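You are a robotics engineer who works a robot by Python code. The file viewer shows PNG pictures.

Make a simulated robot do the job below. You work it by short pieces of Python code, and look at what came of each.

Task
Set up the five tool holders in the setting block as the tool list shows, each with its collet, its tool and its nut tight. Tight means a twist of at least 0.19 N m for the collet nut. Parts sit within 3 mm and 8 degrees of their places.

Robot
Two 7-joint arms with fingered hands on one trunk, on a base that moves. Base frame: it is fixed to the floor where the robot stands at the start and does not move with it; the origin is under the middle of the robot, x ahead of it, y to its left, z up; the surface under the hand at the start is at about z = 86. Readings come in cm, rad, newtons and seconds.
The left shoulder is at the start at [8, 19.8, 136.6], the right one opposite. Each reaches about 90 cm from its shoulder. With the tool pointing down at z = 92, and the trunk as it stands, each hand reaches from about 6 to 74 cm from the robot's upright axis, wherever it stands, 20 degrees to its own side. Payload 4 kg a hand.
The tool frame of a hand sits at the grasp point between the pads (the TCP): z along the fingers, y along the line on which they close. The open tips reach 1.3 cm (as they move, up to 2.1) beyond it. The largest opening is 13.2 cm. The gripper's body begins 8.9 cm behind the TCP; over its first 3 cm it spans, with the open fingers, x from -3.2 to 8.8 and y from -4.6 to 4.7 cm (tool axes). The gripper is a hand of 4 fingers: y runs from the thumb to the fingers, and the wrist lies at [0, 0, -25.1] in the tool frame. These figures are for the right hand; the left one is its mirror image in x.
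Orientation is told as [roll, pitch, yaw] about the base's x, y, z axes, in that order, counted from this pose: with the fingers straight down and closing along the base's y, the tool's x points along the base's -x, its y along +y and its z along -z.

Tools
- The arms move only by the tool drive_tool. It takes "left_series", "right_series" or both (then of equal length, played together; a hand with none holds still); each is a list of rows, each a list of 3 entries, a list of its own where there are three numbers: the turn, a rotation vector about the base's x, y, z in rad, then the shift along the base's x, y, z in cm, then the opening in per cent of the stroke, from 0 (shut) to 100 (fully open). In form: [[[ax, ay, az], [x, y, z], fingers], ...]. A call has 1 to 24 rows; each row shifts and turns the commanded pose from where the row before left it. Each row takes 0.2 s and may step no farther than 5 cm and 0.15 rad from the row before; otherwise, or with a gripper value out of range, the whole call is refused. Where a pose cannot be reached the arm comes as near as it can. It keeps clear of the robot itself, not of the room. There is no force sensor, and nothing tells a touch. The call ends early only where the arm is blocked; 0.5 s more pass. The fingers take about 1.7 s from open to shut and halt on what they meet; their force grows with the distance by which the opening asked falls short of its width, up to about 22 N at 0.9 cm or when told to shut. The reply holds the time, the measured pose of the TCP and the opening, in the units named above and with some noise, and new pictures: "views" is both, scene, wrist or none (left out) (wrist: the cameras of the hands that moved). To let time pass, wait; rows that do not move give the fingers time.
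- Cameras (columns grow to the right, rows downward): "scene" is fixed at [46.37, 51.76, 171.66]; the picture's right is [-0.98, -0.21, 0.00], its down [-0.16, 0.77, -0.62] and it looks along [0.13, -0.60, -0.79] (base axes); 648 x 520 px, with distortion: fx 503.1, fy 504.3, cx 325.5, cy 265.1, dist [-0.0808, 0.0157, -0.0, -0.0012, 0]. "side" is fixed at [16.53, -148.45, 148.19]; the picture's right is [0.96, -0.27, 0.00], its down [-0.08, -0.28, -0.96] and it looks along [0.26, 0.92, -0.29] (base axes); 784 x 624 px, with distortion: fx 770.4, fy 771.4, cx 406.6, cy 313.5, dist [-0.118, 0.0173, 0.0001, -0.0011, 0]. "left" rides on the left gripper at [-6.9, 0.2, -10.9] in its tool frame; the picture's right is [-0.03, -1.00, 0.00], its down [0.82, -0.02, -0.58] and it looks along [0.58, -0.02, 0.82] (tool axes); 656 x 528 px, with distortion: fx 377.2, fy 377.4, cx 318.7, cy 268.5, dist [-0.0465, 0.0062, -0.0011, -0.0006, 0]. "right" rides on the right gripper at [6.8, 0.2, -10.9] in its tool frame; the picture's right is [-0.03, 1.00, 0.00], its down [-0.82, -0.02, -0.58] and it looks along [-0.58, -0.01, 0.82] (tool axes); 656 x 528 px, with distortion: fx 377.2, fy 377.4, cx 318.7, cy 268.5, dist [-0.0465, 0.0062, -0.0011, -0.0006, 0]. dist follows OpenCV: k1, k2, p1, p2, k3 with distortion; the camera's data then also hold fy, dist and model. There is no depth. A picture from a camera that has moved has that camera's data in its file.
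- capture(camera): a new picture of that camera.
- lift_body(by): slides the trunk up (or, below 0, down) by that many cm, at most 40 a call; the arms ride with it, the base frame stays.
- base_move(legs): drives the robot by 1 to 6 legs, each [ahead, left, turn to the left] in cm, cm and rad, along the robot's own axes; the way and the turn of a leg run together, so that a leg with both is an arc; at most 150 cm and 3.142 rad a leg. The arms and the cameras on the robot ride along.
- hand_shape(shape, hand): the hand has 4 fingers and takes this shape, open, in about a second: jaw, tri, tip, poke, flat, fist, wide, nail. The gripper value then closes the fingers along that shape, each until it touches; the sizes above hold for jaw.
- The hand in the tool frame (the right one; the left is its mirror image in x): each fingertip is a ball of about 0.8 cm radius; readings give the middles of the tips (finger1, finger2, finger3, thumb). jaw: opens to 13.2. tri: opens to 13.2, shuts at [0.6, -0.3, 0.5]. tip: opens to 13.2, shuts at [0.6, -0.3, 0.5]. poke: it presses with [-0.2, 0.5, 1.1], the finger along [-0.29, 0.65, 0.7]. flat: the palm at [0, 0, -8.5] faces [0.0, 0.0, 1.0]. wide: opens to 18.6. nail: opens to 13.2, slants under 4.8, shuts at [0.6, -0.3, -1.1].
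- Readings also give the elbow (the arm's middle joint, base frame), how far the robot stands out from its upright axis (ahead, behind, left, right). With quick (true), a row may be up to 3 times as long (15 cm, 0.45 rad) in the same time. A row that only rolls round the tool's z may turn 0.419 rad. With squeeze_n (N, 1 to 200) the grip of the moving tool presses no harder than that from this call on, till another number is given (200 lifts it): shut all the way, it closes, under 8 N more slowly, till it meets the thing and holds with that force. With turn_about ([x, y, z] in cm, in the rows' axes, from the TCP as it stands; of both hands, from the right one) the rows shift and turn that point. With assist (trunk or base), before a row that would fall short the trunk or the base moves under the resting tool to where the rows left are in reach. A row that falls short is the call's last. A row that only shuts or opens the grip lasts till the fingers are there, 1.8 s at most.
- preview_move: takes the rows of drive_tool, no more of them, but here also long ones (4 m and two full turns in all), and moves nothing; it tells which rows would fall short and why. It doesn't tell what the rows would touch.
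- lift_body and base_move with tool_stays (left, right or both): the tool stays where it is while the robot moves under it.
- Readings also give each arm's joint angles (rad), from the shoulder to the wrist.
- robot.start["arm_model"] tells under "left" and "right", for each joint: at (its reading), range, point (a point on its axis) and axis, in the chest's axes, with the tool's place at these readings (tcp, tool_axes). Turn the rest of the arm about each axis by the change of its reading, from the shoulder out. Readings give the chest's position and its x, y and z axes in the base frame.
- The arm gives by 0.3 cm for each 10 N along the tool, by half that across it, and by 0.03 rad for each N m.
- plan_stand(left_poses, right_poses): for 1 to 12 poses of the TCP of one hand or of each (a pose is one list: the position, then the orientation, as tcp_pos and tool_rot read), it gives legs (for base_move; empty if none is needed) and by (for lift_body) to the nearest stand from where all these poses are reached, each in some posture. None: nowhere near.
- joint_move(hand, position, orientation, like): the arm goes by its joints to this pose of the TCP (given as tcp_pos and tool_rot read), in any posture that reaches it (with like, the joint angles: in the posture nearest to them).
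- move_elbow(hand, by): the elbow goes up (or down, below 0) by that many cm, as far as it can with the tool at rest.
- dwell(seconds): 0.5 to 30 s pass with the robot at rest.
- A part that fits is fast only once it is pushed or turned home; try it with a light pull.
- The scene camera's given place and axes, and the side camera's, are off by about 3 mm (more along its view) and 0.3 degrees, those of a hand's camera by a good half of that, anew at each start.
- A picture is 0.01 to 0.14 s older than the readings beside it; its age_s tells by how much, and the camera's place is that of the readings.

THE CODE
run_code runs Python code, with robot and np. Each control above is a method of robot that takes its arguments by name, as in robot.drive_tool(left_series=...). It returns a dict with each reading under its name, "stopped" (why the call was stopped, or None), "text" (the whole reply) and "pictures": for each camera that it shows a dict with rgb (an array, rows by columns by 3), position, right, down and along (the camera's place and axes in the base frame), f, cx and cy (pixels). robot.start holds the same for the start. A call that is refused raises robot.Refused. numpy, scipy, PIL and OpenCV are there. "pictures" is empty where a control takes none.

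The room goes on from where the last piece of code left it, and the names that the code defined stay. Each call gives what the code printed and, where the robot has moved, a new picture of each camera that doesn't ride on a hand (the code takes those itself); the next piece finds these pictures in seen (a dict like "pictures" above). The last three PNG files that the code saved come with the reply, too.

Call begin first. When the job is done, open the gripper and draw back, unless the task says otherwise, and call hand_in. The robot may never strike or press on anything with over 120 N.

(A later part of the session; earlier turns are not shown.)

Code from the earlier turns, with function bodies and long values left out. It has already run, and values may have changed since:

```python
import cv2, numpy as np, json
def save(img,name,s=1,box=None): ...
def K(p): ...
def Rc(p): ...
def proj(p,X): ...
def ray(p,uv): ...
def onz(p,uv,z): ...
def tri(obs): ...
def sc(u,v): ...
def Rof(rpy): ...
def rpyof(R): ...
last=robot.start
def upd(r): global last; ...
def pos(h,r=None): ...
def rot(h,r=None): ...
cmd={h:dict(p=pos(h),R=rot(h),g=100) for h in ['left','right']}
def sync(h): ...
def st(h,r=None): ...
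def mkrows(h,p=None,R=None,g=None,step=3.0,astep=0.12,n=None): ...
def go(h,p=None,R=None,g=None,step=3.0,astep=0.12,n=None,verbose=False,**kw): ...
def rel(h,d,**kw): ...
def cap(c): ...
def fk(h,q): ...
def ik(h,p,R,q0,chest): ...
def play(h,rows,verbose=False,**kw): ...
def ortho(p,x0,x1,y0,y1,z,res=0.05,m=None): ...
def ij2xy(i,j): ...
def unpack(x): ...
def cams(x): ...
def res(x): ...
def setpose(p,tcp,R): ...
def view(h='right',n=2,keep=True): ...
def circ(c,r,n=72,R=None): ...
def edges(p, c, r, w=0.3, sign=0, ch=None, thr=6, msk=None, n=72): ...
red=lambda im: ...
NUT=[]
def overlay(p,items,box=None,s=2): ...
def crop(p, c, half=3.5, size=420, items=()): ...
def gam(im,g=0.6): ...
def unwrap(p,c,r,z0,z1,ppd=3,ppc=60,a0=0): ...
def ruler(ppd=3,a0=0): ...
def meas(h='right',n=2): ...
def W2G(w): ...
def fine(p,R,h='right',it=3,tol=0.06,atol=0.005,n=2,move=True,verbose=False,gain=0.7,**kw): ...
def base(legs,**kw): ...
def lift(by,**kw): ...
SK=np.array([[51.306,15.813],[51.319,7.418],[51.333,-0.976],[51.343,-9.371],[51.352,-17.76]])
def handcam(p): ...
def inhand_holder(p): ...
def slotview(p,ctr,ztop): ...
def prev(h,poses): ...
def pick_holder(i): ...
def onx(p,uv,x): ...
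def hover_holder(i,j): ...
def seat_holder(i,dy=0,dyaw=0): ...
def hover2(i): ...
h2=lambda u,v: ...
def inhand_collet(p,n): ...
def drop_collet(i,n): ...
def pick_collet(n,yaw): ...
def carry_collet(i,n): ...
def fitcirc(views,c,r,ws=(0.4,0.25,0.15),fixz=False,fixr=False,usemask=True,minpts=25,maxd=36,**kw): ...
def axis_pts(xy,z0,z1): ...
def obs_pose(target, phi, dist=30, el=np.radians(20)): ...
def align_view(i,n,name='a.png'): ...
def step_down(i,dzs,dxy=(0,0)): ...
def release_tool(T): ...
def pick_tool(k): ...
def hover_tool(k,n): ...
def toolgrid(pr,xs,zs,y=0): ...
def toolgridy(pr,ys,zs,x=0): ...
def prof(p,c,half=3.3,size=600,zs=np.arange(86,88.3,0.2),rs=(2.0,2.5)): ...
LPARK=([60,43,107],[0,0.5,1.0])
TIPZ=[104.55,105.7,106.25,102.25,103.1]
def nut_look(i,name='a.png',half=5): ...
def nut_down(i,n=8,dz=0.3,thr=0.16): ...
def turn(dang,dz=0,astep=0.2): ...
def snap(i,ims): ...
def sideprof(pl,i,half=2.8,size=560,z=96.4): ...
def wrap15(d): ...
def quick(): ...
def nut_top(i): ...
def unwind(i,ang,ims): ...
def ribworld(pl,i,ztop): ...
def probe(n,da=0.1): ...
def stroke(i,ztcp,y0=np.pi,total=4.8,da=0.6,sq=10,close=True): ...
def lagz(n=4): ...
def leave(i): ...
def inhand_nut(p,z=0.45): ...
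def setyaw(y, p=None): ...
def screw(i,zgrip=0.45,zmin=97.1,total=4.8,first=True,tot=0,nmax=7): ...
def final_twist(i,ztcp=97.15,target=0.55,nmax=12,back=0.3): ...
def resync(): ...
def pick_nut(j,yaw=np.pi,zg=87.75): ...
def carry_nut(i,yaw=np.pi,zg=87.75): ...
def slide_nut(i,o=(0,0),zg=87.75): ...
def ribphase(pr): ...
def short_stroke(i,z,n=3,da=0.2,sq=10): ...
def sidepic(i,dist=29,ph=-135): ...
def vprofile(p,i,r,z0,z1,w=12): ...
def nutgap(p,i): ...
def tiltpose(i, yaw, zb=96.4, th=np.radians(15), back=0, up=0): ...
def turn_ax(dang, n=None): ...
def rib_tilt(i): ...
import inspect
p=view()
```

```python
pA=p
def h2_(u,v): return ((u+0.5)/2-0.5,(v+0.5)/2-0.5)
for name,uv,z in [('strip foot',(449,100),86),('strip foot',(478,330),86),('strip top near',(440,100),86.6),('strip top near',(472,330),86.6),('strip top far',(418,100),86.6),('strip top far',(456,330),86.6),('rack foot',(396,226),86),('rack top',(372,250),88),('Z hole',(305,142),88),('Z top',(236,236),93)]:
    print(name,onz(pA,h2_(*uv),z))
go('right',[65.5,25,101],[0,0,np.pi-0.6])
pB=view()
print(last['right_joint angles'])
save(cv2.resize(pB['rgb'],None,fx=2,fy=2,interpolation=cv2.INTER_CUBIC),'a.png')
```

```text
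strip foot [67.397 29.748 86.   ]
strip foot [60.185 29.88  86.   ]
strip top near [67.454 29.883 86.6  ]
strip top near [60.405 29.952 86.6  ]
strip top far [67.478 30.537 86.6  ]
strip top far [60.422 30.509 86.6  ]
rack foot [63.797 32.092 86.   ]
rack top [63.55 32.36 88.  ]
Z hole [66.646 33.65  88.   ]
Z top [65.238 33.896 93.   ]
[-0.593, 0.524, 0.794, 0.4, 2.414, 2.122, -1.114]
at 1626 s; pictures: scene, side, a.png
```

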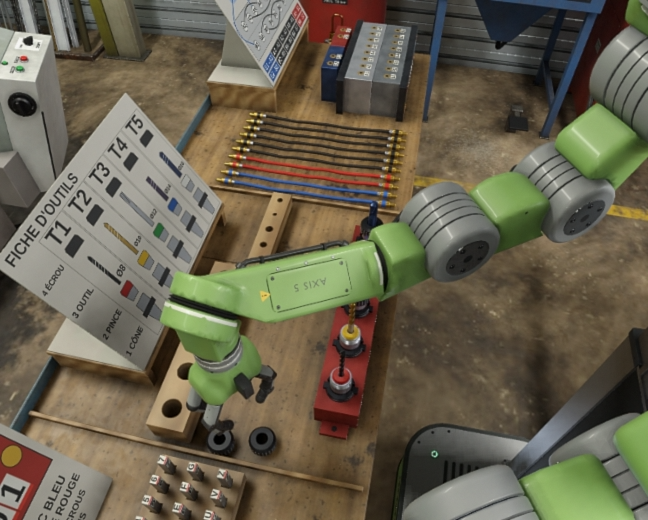

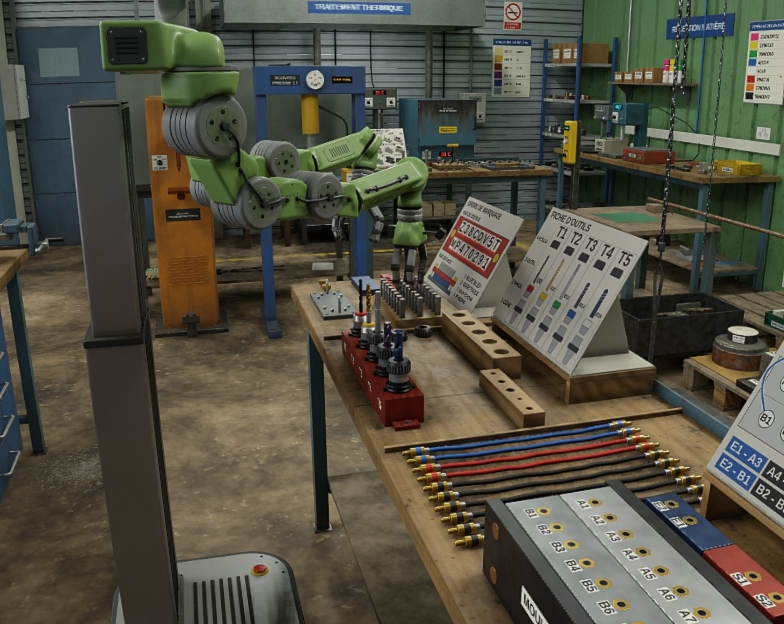

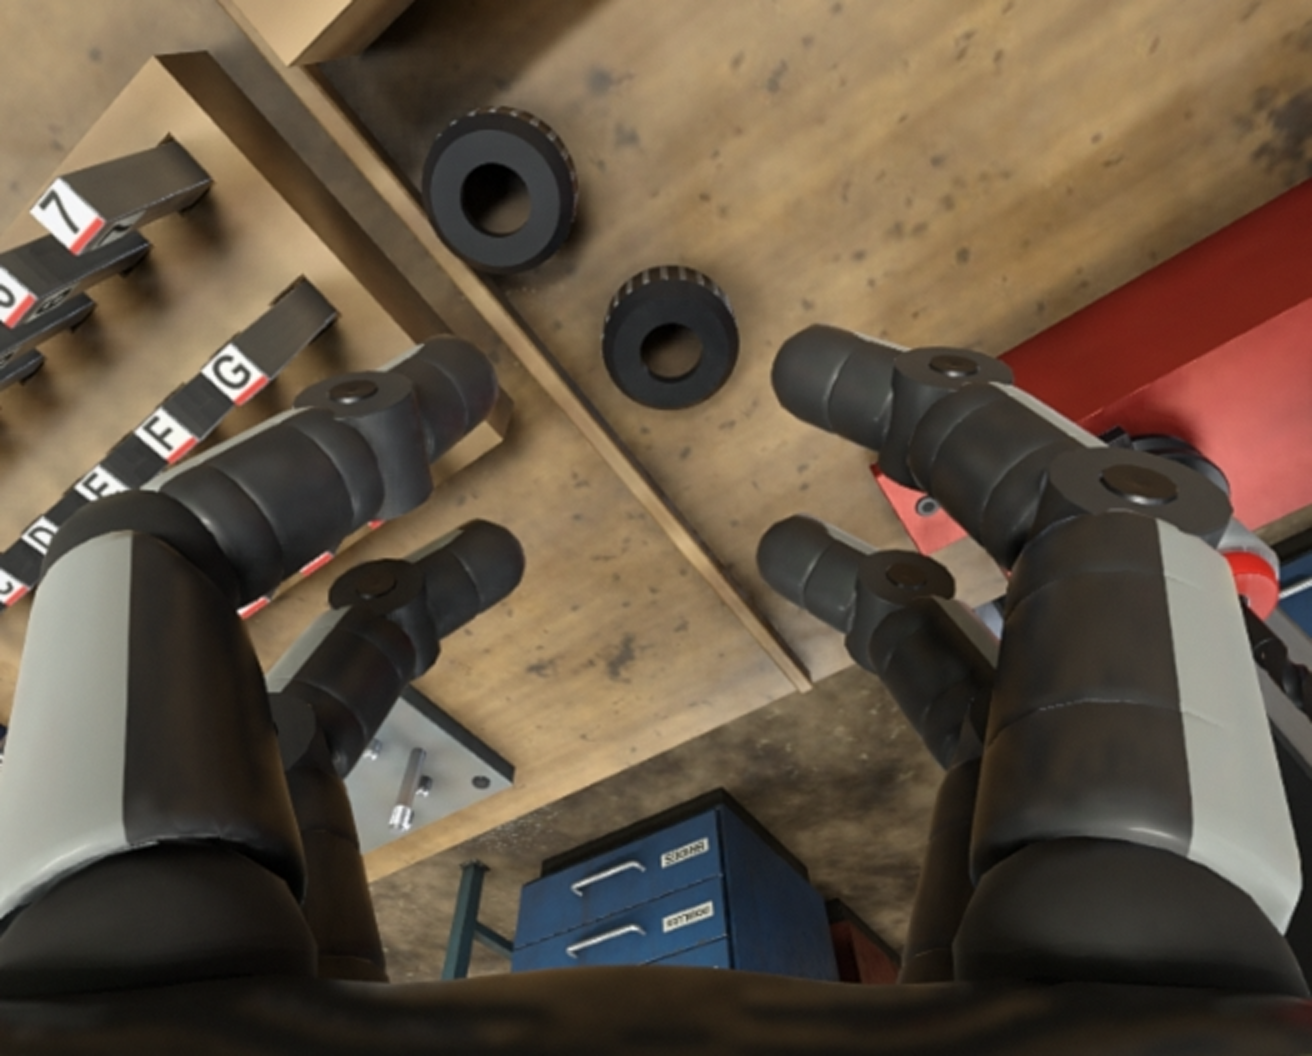

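```python
hc=handcam(pB)
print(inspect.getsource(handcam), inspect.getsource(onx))
for name,uv in [('distal pin R',(953,365)),('distal outer R',(1012,375)),('mid pin R',(1138,483)),('mid outer R',(1232,500)),('distal pin L',(353,390)),('prox outer R',(1300,880)),('prox outer L',(45,550))]:
    print(name,[onx(hc,h2_(*uv),x).round(2) for x in (2.6,2.8,3.0)])
for name,uv,z in [('holder rack top corner',(287,65),91.4),('strip foot',(600,420),86),('strip foot',(380,160),86),('holder rack foot',(365,52),86)]:
    print(name,onz(pB,h2_(*uv),z))
for j in (0,1):
    print(j,NUT[j],fitcirc([pB] if j==0 else [pA,pB],[NUT[j][0],NUT[j][1],88.18],1.025,ws=(0.3,0.15),sign=0,fixz=True,usemask=False,thr=2.5))
print(tri([(pA,h2_(236,236)),(pB,h2_(378,524))]))
```

```text
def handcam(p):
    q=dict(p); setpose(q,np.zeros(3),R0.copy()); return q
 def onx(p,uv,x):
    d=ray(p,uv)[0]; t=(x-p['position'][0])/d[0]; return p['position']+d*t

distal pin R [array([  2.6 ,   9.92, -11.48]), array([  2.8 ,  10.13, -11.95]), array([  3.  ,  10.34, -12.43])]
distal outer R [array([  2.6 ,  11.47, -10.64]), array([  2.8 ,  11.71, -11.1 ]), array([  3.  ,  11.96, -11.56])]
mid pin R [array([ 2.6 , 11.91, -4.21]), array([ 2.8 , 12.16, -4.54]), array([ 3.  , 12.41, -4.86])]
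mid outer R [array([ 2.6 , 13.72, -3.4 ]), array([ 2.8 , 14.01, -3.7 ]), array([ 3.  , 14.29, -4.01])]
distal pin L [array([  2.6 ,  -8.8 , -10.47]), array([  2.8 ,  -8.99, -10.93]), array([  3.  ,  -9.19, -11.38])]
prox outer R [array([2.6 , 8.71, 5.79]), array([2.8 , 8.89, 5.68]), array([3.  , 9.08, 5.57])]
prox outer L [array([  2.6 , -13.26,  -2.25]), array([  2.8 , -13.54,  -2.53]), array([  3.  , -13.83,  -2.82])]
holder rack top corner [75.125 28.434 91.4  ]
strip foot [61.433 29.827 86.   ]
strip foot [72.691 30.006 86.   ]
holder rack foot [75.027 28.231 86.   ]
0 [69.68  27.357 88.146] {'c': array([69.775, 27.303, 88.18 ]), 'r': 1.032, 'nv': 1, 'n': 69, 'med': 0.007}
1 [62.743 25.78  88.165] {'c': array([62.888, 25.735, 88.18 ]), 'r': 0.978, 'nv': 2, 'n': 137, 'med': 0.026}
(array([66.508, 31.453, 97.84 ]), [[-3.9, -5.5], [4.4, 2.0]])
at 1626 s; pictures: none, as the robot has not moved
```

```python
for name,uv in [('distal pin R',(953,365)),('distal outer R',(1012,375)),('mid pin R',(1138,483)),('mid outer R',(1232,500)),('distal pin L',(353,390)),('prox outer R',(1300,880)),('prox outer L',(45,550)),('tip',(820,372))]:
    print(name,[onx(hc,h2_(*uv),x).round(2) for x in (-1.8,-2.6,-2.8,-3.0)])
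print(tri([(pA,h2_(305,142)),(pB,h2_(372,452))]))
for z in (93,94,95,96): print(z,onz(pA,h2_(236,236),z),onz(pB,h2_(268,382),z),onz(pB,h2_(104,224),z))
print(onz(pB,h2_(338,316),88),onz(pB,h2_(213,182),88),onz(pA,h2_(317,198),88))
```

```text
distal pin R [array([-1.8 ,  5.35, -0.96]), array([-2.6 ,  4.52,  0.95]), array([-2.8 ,  4.31,  1.43]), array([-3.  ,  4.1 ,  1.91])]
distal outer R [array([-1.8 ,  6.17, -0.51]), array([-2.6 ,  5.21,  1.33]), array([-2.8 ,  4.97,  1.79]), array([-3.  ,  4.73,  2.25])]
mid pin R [array([-1.8,  6.4,  2.9]), array([-2.6 ,  5.4 ,  4.19]), array([-2.8 ,  5.15,  4.52]), array([-3.  ,  4.9 ,  4.84])]
mid outer R [array([-1.8 ,  7.36,  3.33]), array([-2.6 ,  6.21,  4.55]), array([-2.8 ,  5.92,  4.86]), array([-3.  ,  5.63,  5.17])]
distal pin L [array([-1.8 , -4.59, -0.42]), array([-2.6 , -3.83,  1.4 ]), array([-2.8 , -3.64,  1.86]), array([-3.  , -3.45,  2.32])]
prox outer R [array([-1.8 ,  4.71,  8.21]), array([-2.6 ,  3.98,  8.65]), array([-2.8 ,  3.79,  8.76]), array([-3.  ,  3.61,  8.87])]
prox outer L [array([-1.8 , -6.96,  3.94]), array([-2.6 , -5.81,  5.07]), array([-2.8 , -5.53,  5.35]), array([-3.  , -5.24,  5.63])]
tip [array([-1.8 ,  3.06, -0.75]), array([-2.6 ,  2.6 ,  1.13]), array([-2.8 ,  2.48,  1.6 ]), array([-3.  ,  2.37,  2.07])]
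(array([68.202, 29.14 , 99.422]), [[-4.8, -7.8], [5.9, 2.8]])
93 [65.238 33.896 93.   ] [70.201 34.123 93.   ] [75.292 34.109 93.   ]
94 [65.46  33.375 94.   ] [70.25  33.436 94.   ] [75.071 33.423 94.   ]
95 [65.682 32.853 95.   ] [70.298 32.749 95.   ] [74.85  32.736 95.   ]
96 [65.904 32.331 96.   ] [70.346 32.061 96.   ] [74.629 32.049 96.   ]
[70.11  33.832 88.   ] [75.111 33.791 88.   ] [65.119 33.689 88.   ]
at 1626 s; pictures: none, as the robot has not moved
```

```python
NUT[1]=np.array([62.82,25.76,88.165]); NUT[0]=np.array([69.73,27.33,88.16])
def pick_nut(j,yaw=np.pi,zg=87.75,w=4.5):
    c=NUT[j]
    go('right',[max(c[0],64),c[1],100],[0,0,yaw],g=W2G(w))
    fine([c[0],c[1],91.5],[0,0,yaw],it=1,step=2)
    p=view(); f=fitcirc([p],[c[0],c[1],88.18],1.025,ws=(0.3,0.15),sign=0,fixz=True,usemask=False,thr=2.5); print(f,c)
    assert np.linalg.norm(f['c'][:2]-c[:2])<0.3
    c=(f['c']+c)/2
    go('right',cmd['right']['p']+[0,0,zg-91.5],step=1.2)
    fine([c[0],c[1],zg],[0,0,yaw],move=False,it=2)
    p0=view(keep=False,n=1)
    go('right',g=0,squeeze_n=10)
    rel('right',[0,0,2],step=0.7)
    p=view(keep=False,n=1); print('held',inhand_nut(p0,88.2-zg),inhand_nut(p,88.2-zg),p['g'],p['tips'])
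    save(np.hstack([overlay(q,[],(210,110,430,330),2.8) for q in (p0,p)]),'c.png')
pick_nut(1,w=4.2)
```

```text
fine 1 [-0.029 -0.156  0.049] [-0.005 -0.002 -0.001]
{'c': array([62.839, 25.828, 88.18 ]), 'r': 1.039, 'nv': 1, 'n': 65, 'med': 0.008} [62.82  25.76  88.165]
  fine 2 [-0.072 -0.1   -0.042] [0.002 0.002 0.   ]
held {'c': array([0.017, 0.018, 0.45 ]), 'r': 1.034, 'nv': 1, 'n': 65, 'med': 0.005} {'c': array([-0.126,  0.084,  0.45 ]), 'r': 0.868, 'nv': 1, 'n': 72, 'med': 0.036} 2.86 [[ 1.85  2.1   0.5 ]
 [-1.81  2.28  0.48]
 [-1.83 -2.15  0.45]
 [ 1.93 -2.04  0.52]]
at 1641 s; pictures: scene, side, c.png
```

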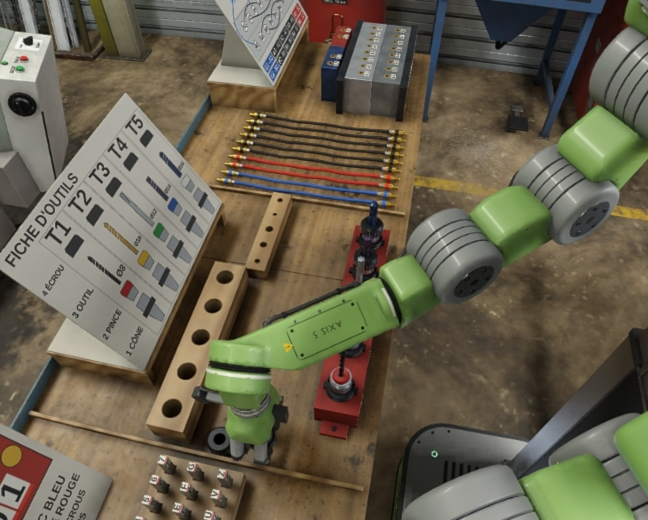

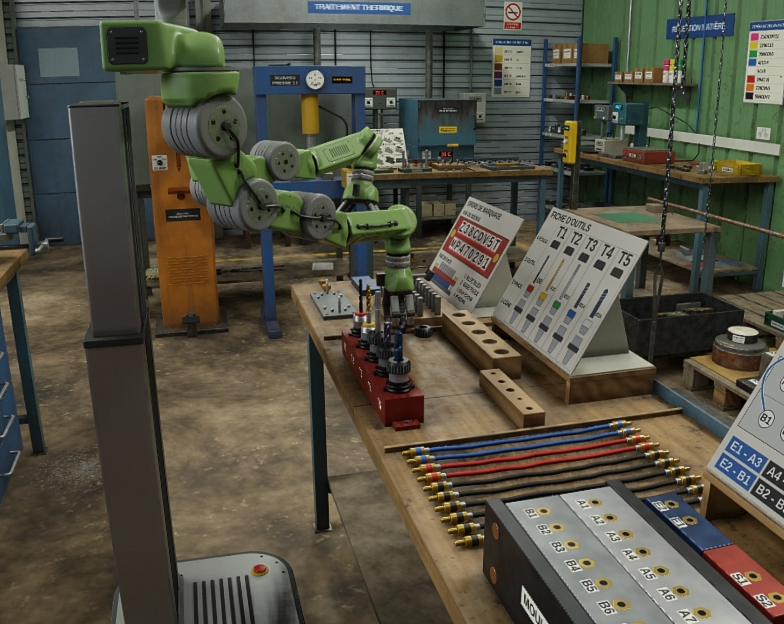

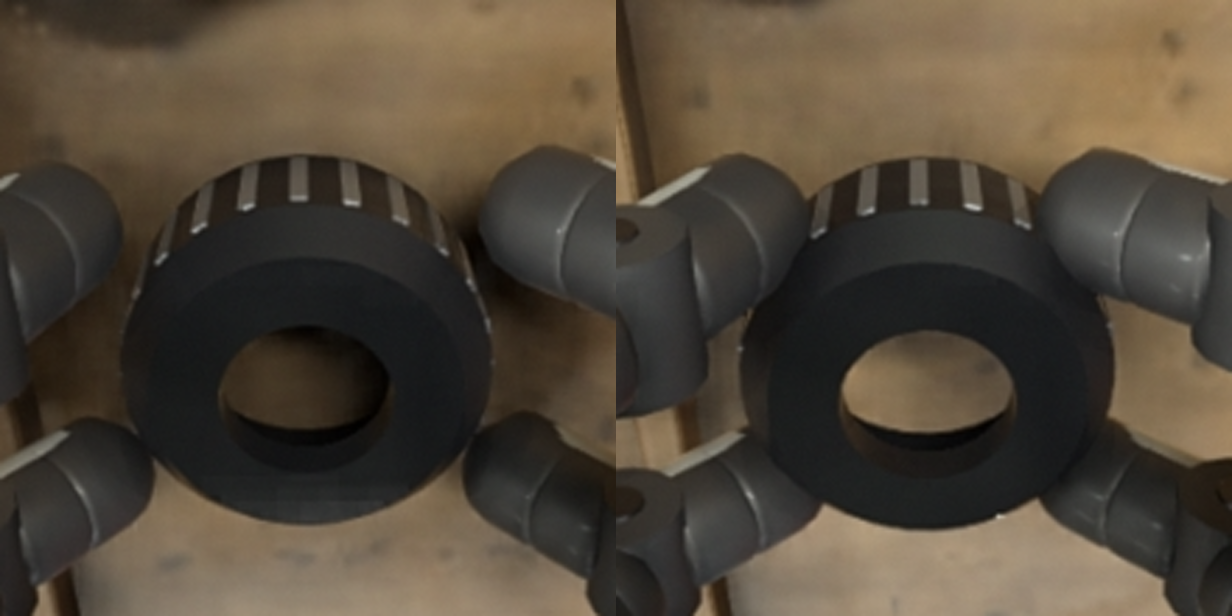

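```python
pr,pl=carry_nut(1)
print(last['right_joint angles'])
```

```text
fine 1 [-0.015 -0.09   0.116] [ 0.001  0.    -0.004]
  fine 1 [0.065 0.031 0.053] [ 0.001  0.001 -0.004]
STOPPED/SHORT None
time_s: 1657.9
left_tcp_pos: [63.36, 22.65, 104.39]
left_tool_rot: [0.0, 0.606, 0.902]
left_grip_width: 7.92
left_shape: jaw
left_fingertips: [[-1.84, 4.87, 0.47], [1.83, 4.83, 0.46], [1.82, -4.76, 0.44], [-1.84, -4.85, 0.55]]
left_joint angles: [0.017, 0.337, 1.136, 0.225, 2.412, 2.813, -1.772]
left_elbow: [41.33, 33.29, 124.91]
right_tcp_pos: [55.81, 7.37, 108.08]
right_tool_rot: [-0.001, 0.003, -3.138]
right_grip_width: 2.84
right_shape: jaw
right_fingertips: [[1.85, 2.1, 0.5], [-1.68, 2.21, 0.51], [-1.83, -2.15, 0.45], [1.8, -1.97, 0.47]]
right_joint angles: [-0.363, -0.379, 1.682, 0.754, 1.871, 2.834, -2.484]
right_elbow: [28.71, -2.73, 121.87]
right hand out of reach, approached as far as the arm can: row 1 (row 1: joint 3, 6 at its end (1 is at the shoulder); short by 0.4 cm and 0.0 rad)
right joints allow a turn about the tool's z of: [5.411, -0.524]
trunk travel left (down, up): [-79.7, 4.3]
robot x, y, heading: [10.74, 13.13, -0.0]
stands out: [67.7, 27.5, 27.5, 28.9]
chest position: [10.73, 13.31, 138.74]
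chest axes: [[1.0, -0.0022, -0.0022], [0.0022, 1.0, -0.0002], [0.0022, 0.0002, 1.0]]
Traceback (most recent call last):
  File "code111", line 1, in <module>
    pr,pl=carry_nut(1)
          ~~~~~~~~~^^^
  File "code88", line 35, in carry_nut
    go('right',cmd['right']['p']+[SK[i][0]-57,0,0],step=1.5)
    ~~^^^^^^^^^^^^^^^^^^^^^^^^^^^^^^^^^^^^^^^^^^^^^^^^^^^^^^
  File "code3", line 38, in go
    return play(h,rows,verbose,**kw)
  File "code5", line 12, in play
    raise RuntimeError('move cut short')
RuntimeError: move cut short
at 1658 s; pictures: scene, side
```

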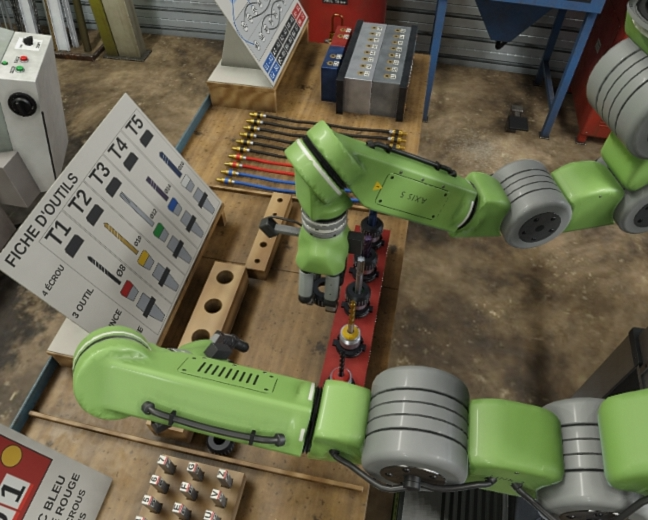

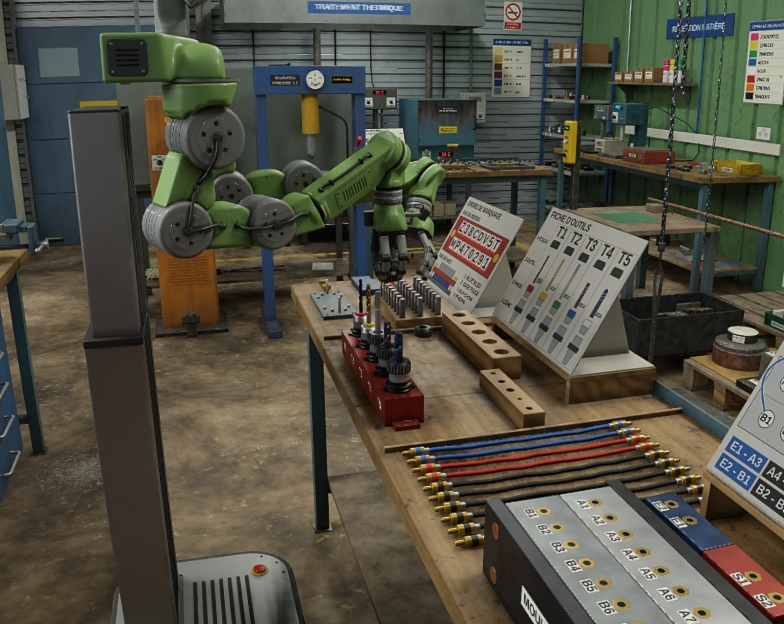

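```python
lift(3.9)
i=1; zh=TIPZ[i]+1.75+0.7
go('right',[57,SK[i][1],zh],[0,0,np.pi],step=1.5)
tpL,RL,cp=obs_pose([*SK[i],98],np.radians(-128),dist=33)
go('left',tpL,RL)
fine([57,SK[i][1],zh],[0,0,np.pi],it=1,move=False)
print(last['right_joint angles'],last['chest position'])
prev('right',[([54,SK[i][1],zh],[0,0,np.pi]),([*SK[i],zh],[0,0,np.pi]),([*SK[i],98],[0,0,np.pi])])
```

```text
chest [10.96, 13.3, 142.42] [55.89, 7.65, 112.03]
  fine 1 [-0.026  0.029 -0.075] [ 0.    -0.002  0.   ]
[-0.351, -0.318, 1.491, 0.853, 1.96, 2.737, -2.403] [10.84, 13.21, 142.47]
every row is in reach
right fingertips at the last pose, as now bent (base frame): [[53.1, 5.2, 97.4], [49.5, 5.1, 97.5], [49.6, 9.4, 97.5], [53.2, 9.3, 97.4]]
at 1664 s; pictures: scene, side
```

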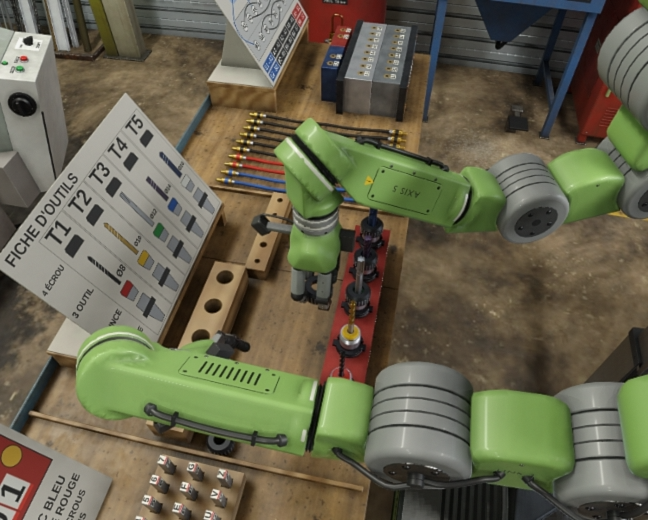

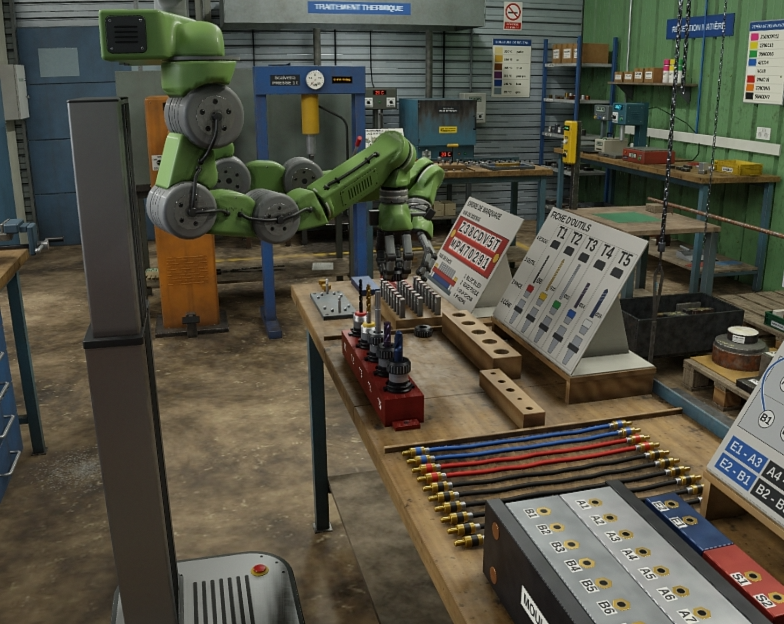

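```python
go('right',cmd['right']['p']+[SK[i][0]-57,0,0],step=1.5)
fine([*SK[i],zh],[0,0,np.pi],it=2,move=False)
pr,pl=nut_look(i)
print(last['right_joint angles'])
```

```text
fine 0 [-0.026  0.031 -0.029] [ 0.    -0.003  0.   ]
cmd [ 51.268   7.534 108.233] tcp [ 51.334   7.39  108.177] [-0.    -0.003 -3.142] 2.89
[-0.407, -0.613, 1.63, 1.023, 1.923, 2.779, -2.386]
at 1668 s; pictures: scene, side, a.png
```

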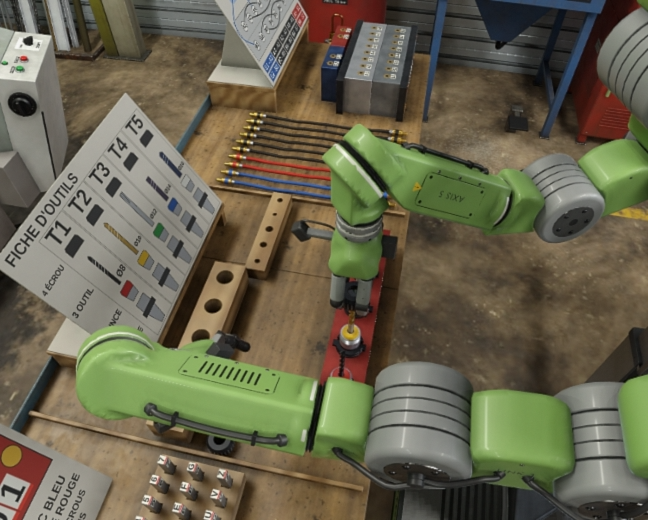

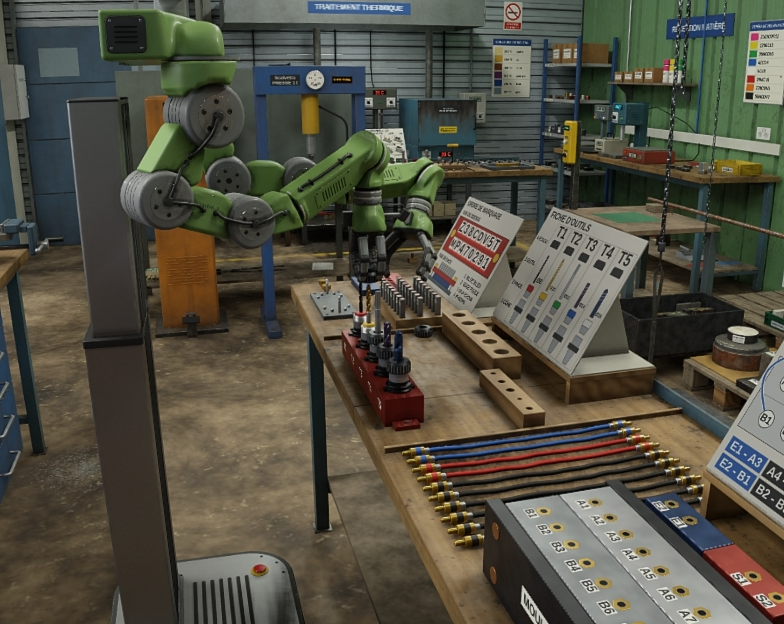

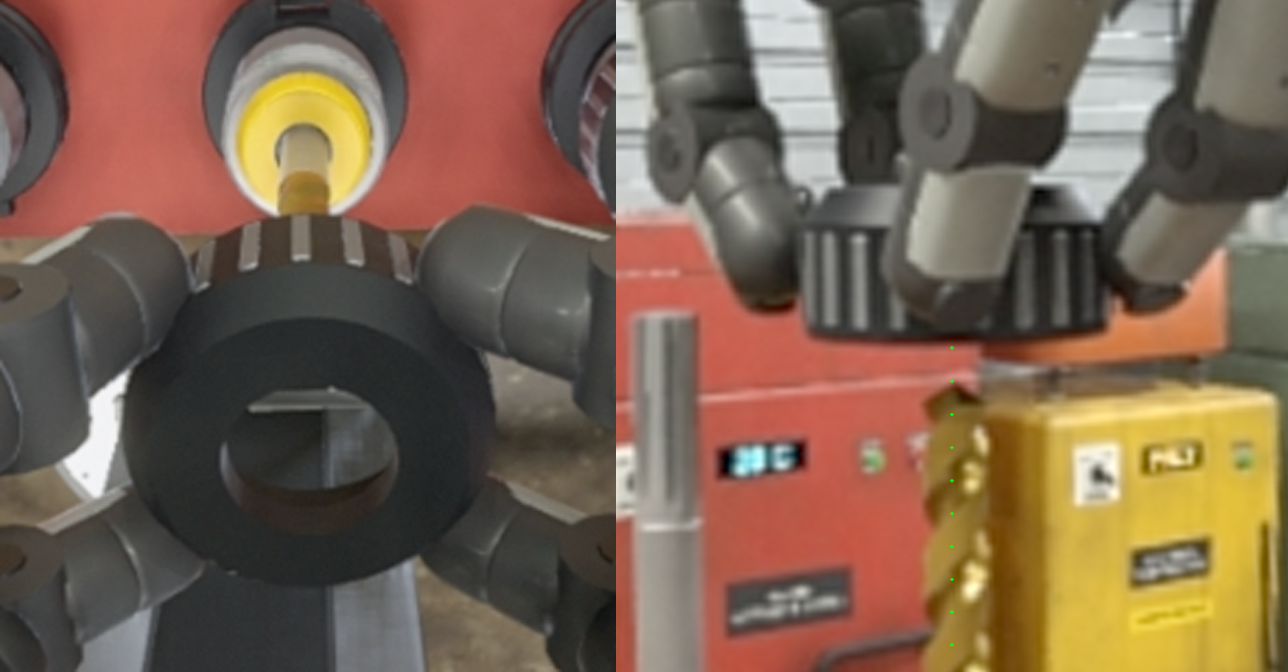

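```python
slide_nut(1)
print(last['right_joint angles'],last['chest position'])
```

```text
  fine 1 [ 0.04   0.015 -0.051] [-0.    -0.002 -0.   ]
cmd [ 51.25    7.553 105.13 ] tcp [ 51.293   7.328 105.135] [ 0.    -0.003 -3.141] 2.82
  fine 1 [ 0.04  -0.051 -0.01 ] [-0.001 -0.003 -0.   ]
  fine 2 [-0.032 -0.06  -0.001] [-0.    -0.005  0.   ]
cmd [51.289  7.62  98.915] tcp [51.349  7.478 98.8  ] [-0.    -0.005  3.141] 2.86
[51.289  7.62  98.615] [51.462  7.426 98.509] 0.01 2.86
[51.289  7.62  98.315] [51.366  7.467 98.182] -0.02 2.86
[51.289  7.62  98.015] [51.364  7.477 97.852] -0.05 2.86
[51.289  7.62  97.715] [51.402  7.367 97.669] 0.07 2.88
[51.289  7.62  97.415] [51.411  7.385 97.633] 0.33 2.89
[-0.407, -0.483, 1.157, 1.213, 2.22, 2.416, -2.087] [10.72, 13.4, 142.64]
at 1694 s; pictures: scene, side, c.png, a.png
```

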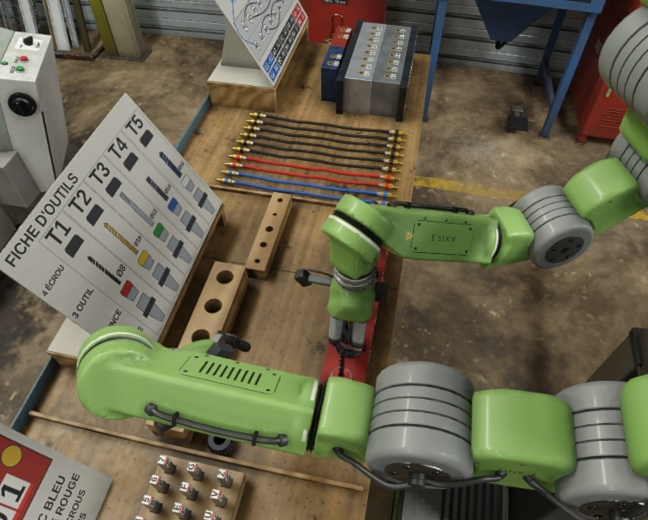

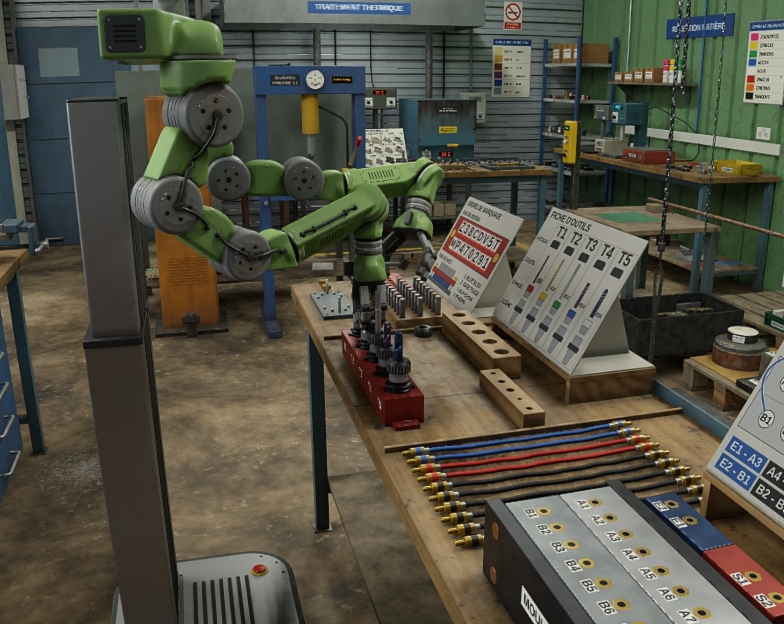

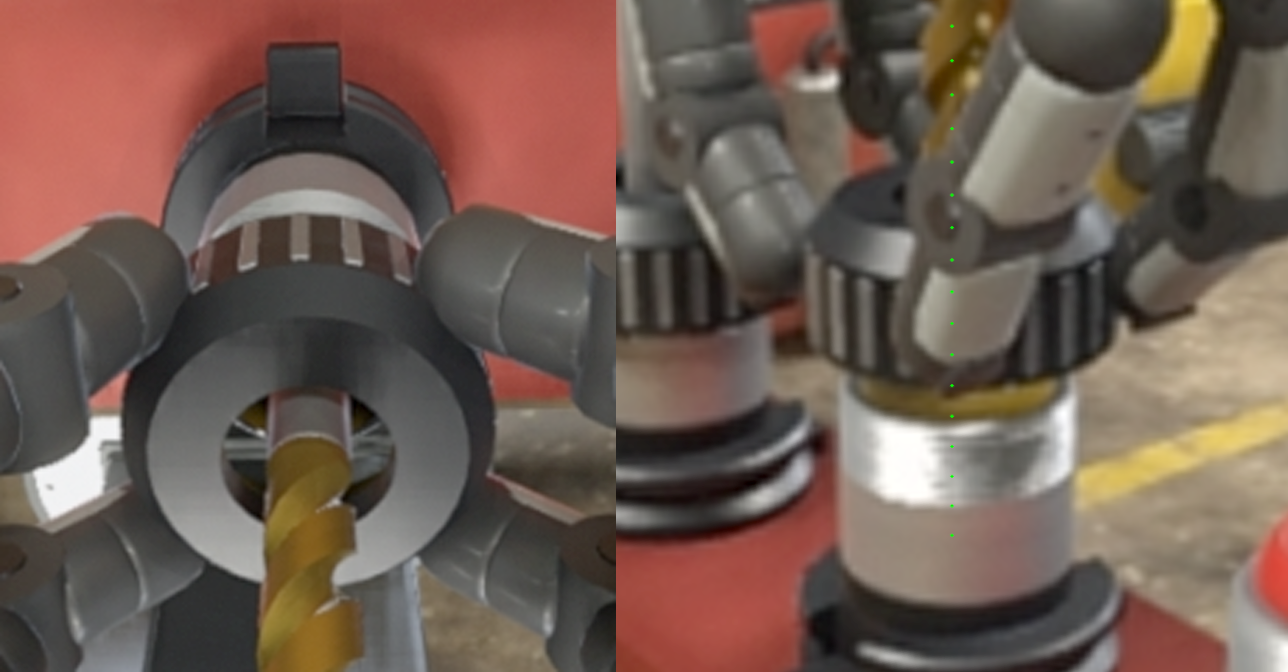

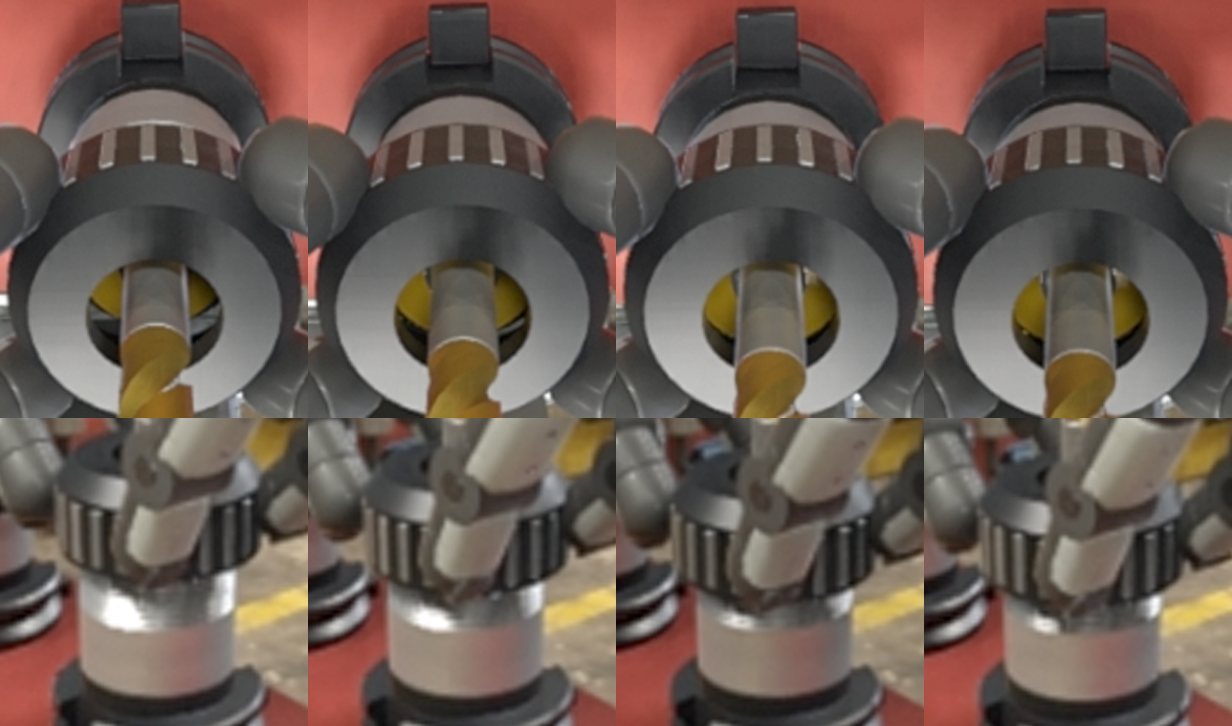

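```python
slip,tot=screw(1,zmin=97.22)
print(slip,tot,last['right_joint angles'])
```

```text
[(0.6, 0.2, 13, 2.88), (0.6, -0.2, 12, 2.89), (0.6, 0.1, 9, 2.89), (0.6, 0.5, 14, 3.03), (0.6, 0.8, 16, 3.02), (0.6, -0.1, 16, 3.02), (0.6, 0.1, 13, 3.01), (0.6, 0.5, 12, 3.01)] [51.4   7.46 97.51]
stroke 0 slip False total 4.8
nut top (np.float64(98.21456673598733), {'c': array([-0.093,  0.084,  0.611]), 'r': 1.03, 'nv': 1, 'n': 59, 'med': 0.004}) [51.37   7.496 97.603]
  fine 2 [ 0.011 -0.007 -0.028] [-0.005 -0.005 -0.   ]
[(0.6, 0.6, 14, 3.07), (0.6, 0.1, 12, 3.0), (0.6, -0.5, 10, 2.94), (0.6, 0.5, 13, 3.0), (0.6, 0.2, 14, 2.93), (0.6, -0.1, 15, 2.95), (0.6, 0.1, 13, 3.0), (0.6, 0.4, 11, 3.0)] [51.26  7.27 97.59]
stroke 1 slip False total 9.6
nut top (np.float64(98.02186007089094), {'c': array([-0.01 , -0.008,  0.383]), 'r': 1.03, 'nv': 1, 'n': 53, 'med': 0.004}) [51.389  7.345 97.639]
  fine 2 [-0.041 -0.074  0.018] [ 0.003 -0.001  0.002]
[(0.6, 0.6, 13, 2.8), (0.6, -0.7, 13, 2.74), (0.6, -0.1, 10, 2.73), (0.6, 0.5, 15, 2.74), (0.6, 0.8, 15, 2.78), (0.6, 0.1, 16, 2.72), (0.6, 0.0, 13, 2.76), (0.6, 0.0, 12, 2.76)] [51.31  7.4  97.58]
stroke 2 slip False total 14.4
nut top (np.float64(97.99641821000598), {'c': array([-0.079, -0.004,  0.357]), 'r': 1.03, 'nv': 1, 'n': 49, 'med': 0.005}) [51.349  7.355 97.639]
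  fine 2 [ 0.05  -0.061  0.08 ] [0.002 0.005 0.006]
[(0.6, 1.5, 13, 2.66), (0.6, 0.9, 10, 2.67), (0.6, 0.1, 9, 2.74), (0.6, 0.0, 14, 2.76), (0.6, 0.1, 16, 2.76), (0.6, 0.0, 15, 2.76), (0.6, 0.3, 15, 2.77), (0.6, -0.1, 11, 2.76)] [51.29  7.38 97.32]
stroke 3 slip False total 19.2
nut top (np.float64(97.82896271952852), {'c': array([-0.11 ,  0.104,  0.392]), 'r': 1.03, 'nv': 1, 'n': 46, 'med': 0.004}) [51.294  7.476 97.437]
  fine 1 [ 0.001 -0.041 -0.077] [-0.001 -0.001 -0.001]
[(0.6, 1.1, 14, 2.65), (0.6, -0.4, 11, 2.65), (0.6, -0.1, 10, 2.64), (0.6, 0.3, 13, 2.64), (0.6, 0.8, 18, 2.63), (0.6, -0.1, 16, 2.59), (0.6, 0.4, 15, 2.59), (0.6, 0.4, 10, 2.59)] [51.29  7.45 97.24]
stroke 4 slip False total 24.0
nut top (np.float64(97.6932796307418), {'c': array([-0.128,  0.092,  0.382]), 'r': 1.03, 'nv': 1, 'n': 43, 'med': 0.004}) [51.284  7.469 97.311]
  fine 1 [-0.031  0.022 -0.025] [ 0.001 -0.001  0.003]
[(0.6, 0.8, 13, 2.74), (0.6, 3.4, 11, 2.69), (0.1, 0.1, 12, 2.78), (0.6, -0.3, 10, 2.71), (0.6, 0.1, 14, 2.79), (0.6, 1.2, 15, 2.77), (0.6, 1.2, 15, 2.78), (0.6, 4.2, 13, 2.74), (0.1, 1.2, 13, 2.74), (0.4, 3.3, 11, 2.78)] [51.34  7.44 97.25]
stroke 5 slip False total 28.8
nut top (np.float64(97.7174369419121), {'c': array([-0.172, -0.013,  0.44 ]), 'r': 1.03, 'nv': 1, 'n': 44, 'med': 0.008}) [51.279  7.303 97.277]
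  fine 1 [ 0.007  0.026 -0.048] [-0.003  0.    -0.002]
[(0.6, 1.9, 12, 2.84), (0.1, 6.4, 12, 2.82), (0.1, 5.5, 14, 2.78)] [51.21  7.41 97.24]
stroke 6 slip True total 29.6
True 29.6 [-0.41, -0.576, 1.309, 1.065, 2.332, 2.244, -1.189]
at 1815 s; pictures: scene, side, a.png
```

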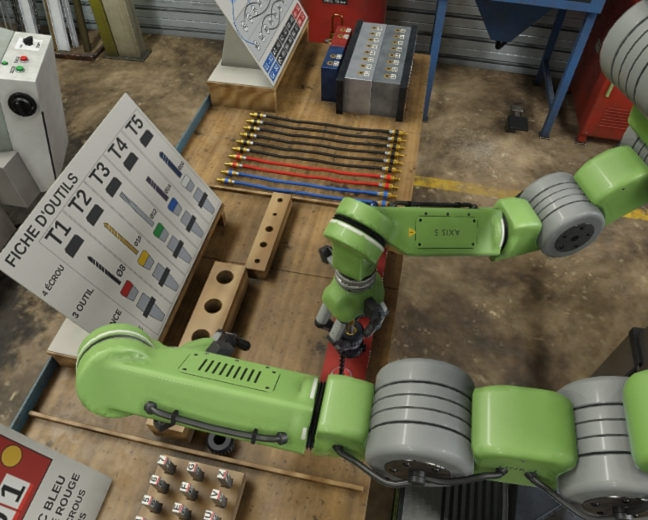

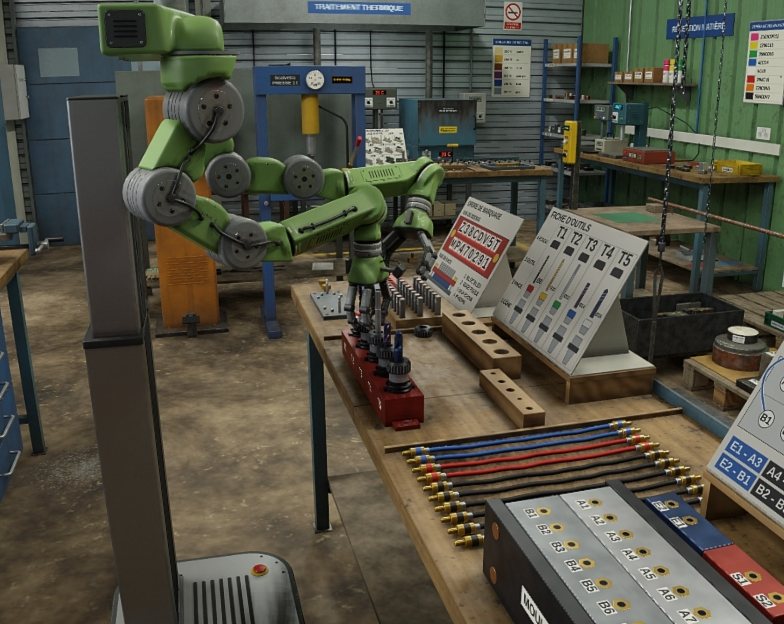

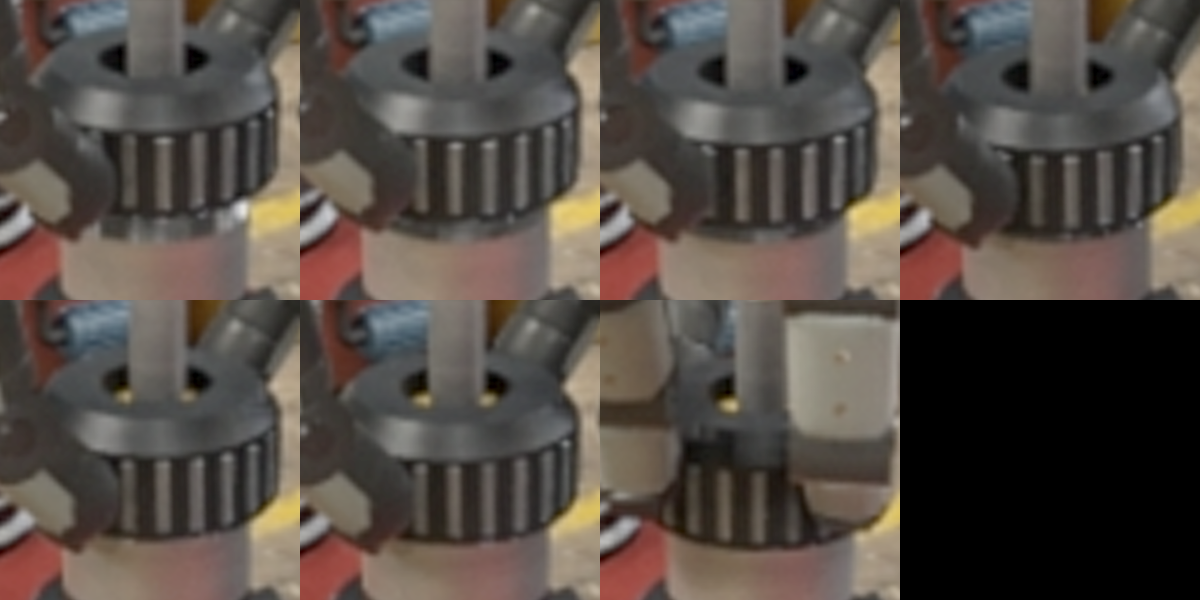

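```python
final_twist(1,ztcp=97.22)
```

```text
fine 2 [-0.118 -0.145 -0.03 ] [ 0.001 -0.001 -0.004]
zero -0.0019420830508970915
0 slip 3.2 of 3.4 0.36 Nm 2.56 [51.23  7.61 97.07]
1 slip 0.8 of 3.4 0.85 Nm 2.56 [51.24  7.61 97.08]
2 slip 0.3 of 3.4 0.66 Nm 2.56 [51.25  7.61 97.08]
cmd [51.29   7.656 96.659] tcp [51.363  7.513 97.122] [-0.001  0.003  2.232] 2.56
zero after -0.00318656462955305
top 97.57351430926668 {'c': array([-0.186,  0.027,  0.404]), 'r': 1.03, 'nv': 1, 'n': 67, 'med': 0.006}
at 1840 s; pictures: scene, side, b.png
```

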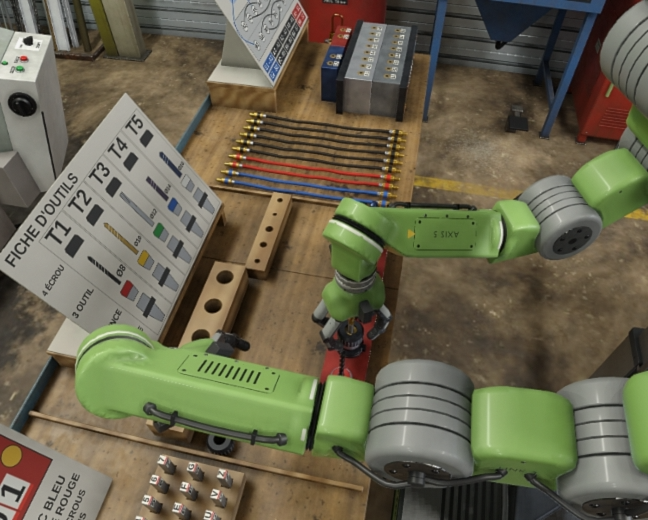

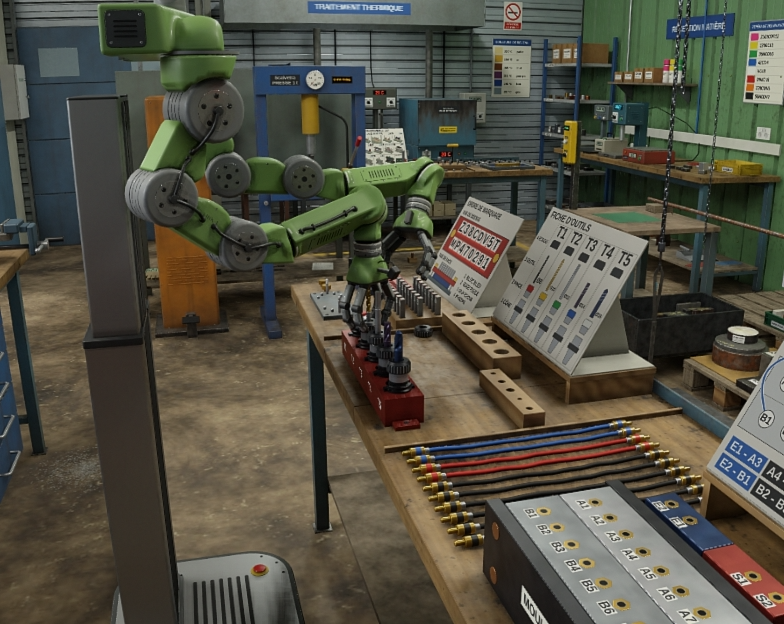

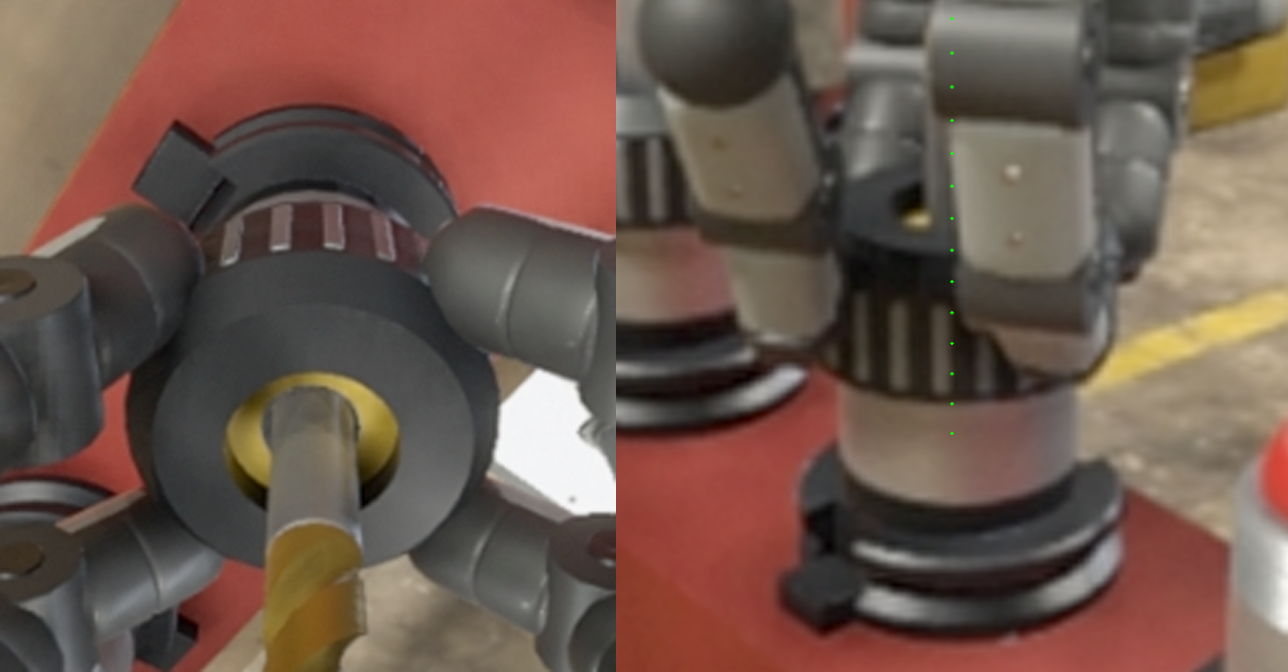

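```python
z0=meas()[0][2]; rel('right',[0,0,0.5]); z1=meas()[0][2]; rel('right',[0,0,0.5]); z2=meas()[0][2]; print(z0,z1,z2)
resync()
go('right',[*SK[1],97.3],None)
final_twist(1,ztcp=97.28,target=1.0,nmax=10)
```

```text
97.16941442275603 97.75543953015602 98.23443901507532
left cmd-meas [ 0.015  0.051 -0.127]
right cmd-meas [-0.097  0.255 -0.575]
  fine 2 [ 0.047 -0.072  0.033] [0.001 0.001 0.   ]
zero -0.003403656350907963
0 slip 1.8 of 3.4 0.58 Nm 2.72 [51.21  7.61 97.2 ]
1 slip 1.8 of 3.4 0.77 Nm 2.7 [51.14  7.45 97.18]
2 slip 2.1 of 3.4 1.07 Nm 2.69 [51.12  7.47 97.18]
3 slip 1.4 of 3.4 1.12 Nm 2.71 [51.13  7.48 97.19]
cmd [51.303  7.357 97.275] tcp [51.218  7.506 97.183] [ 0.    -0.     1.967] 2.71
zero after -0.0009514024684958263
top 97.64396059435884 {'c': array([-0.096, -0.039,  0.307]), 'r': 1.03, 'nv': 1, 'n': 68, 'med': 0.006}
at 1872 s; pictures: scene, side, b.png
```

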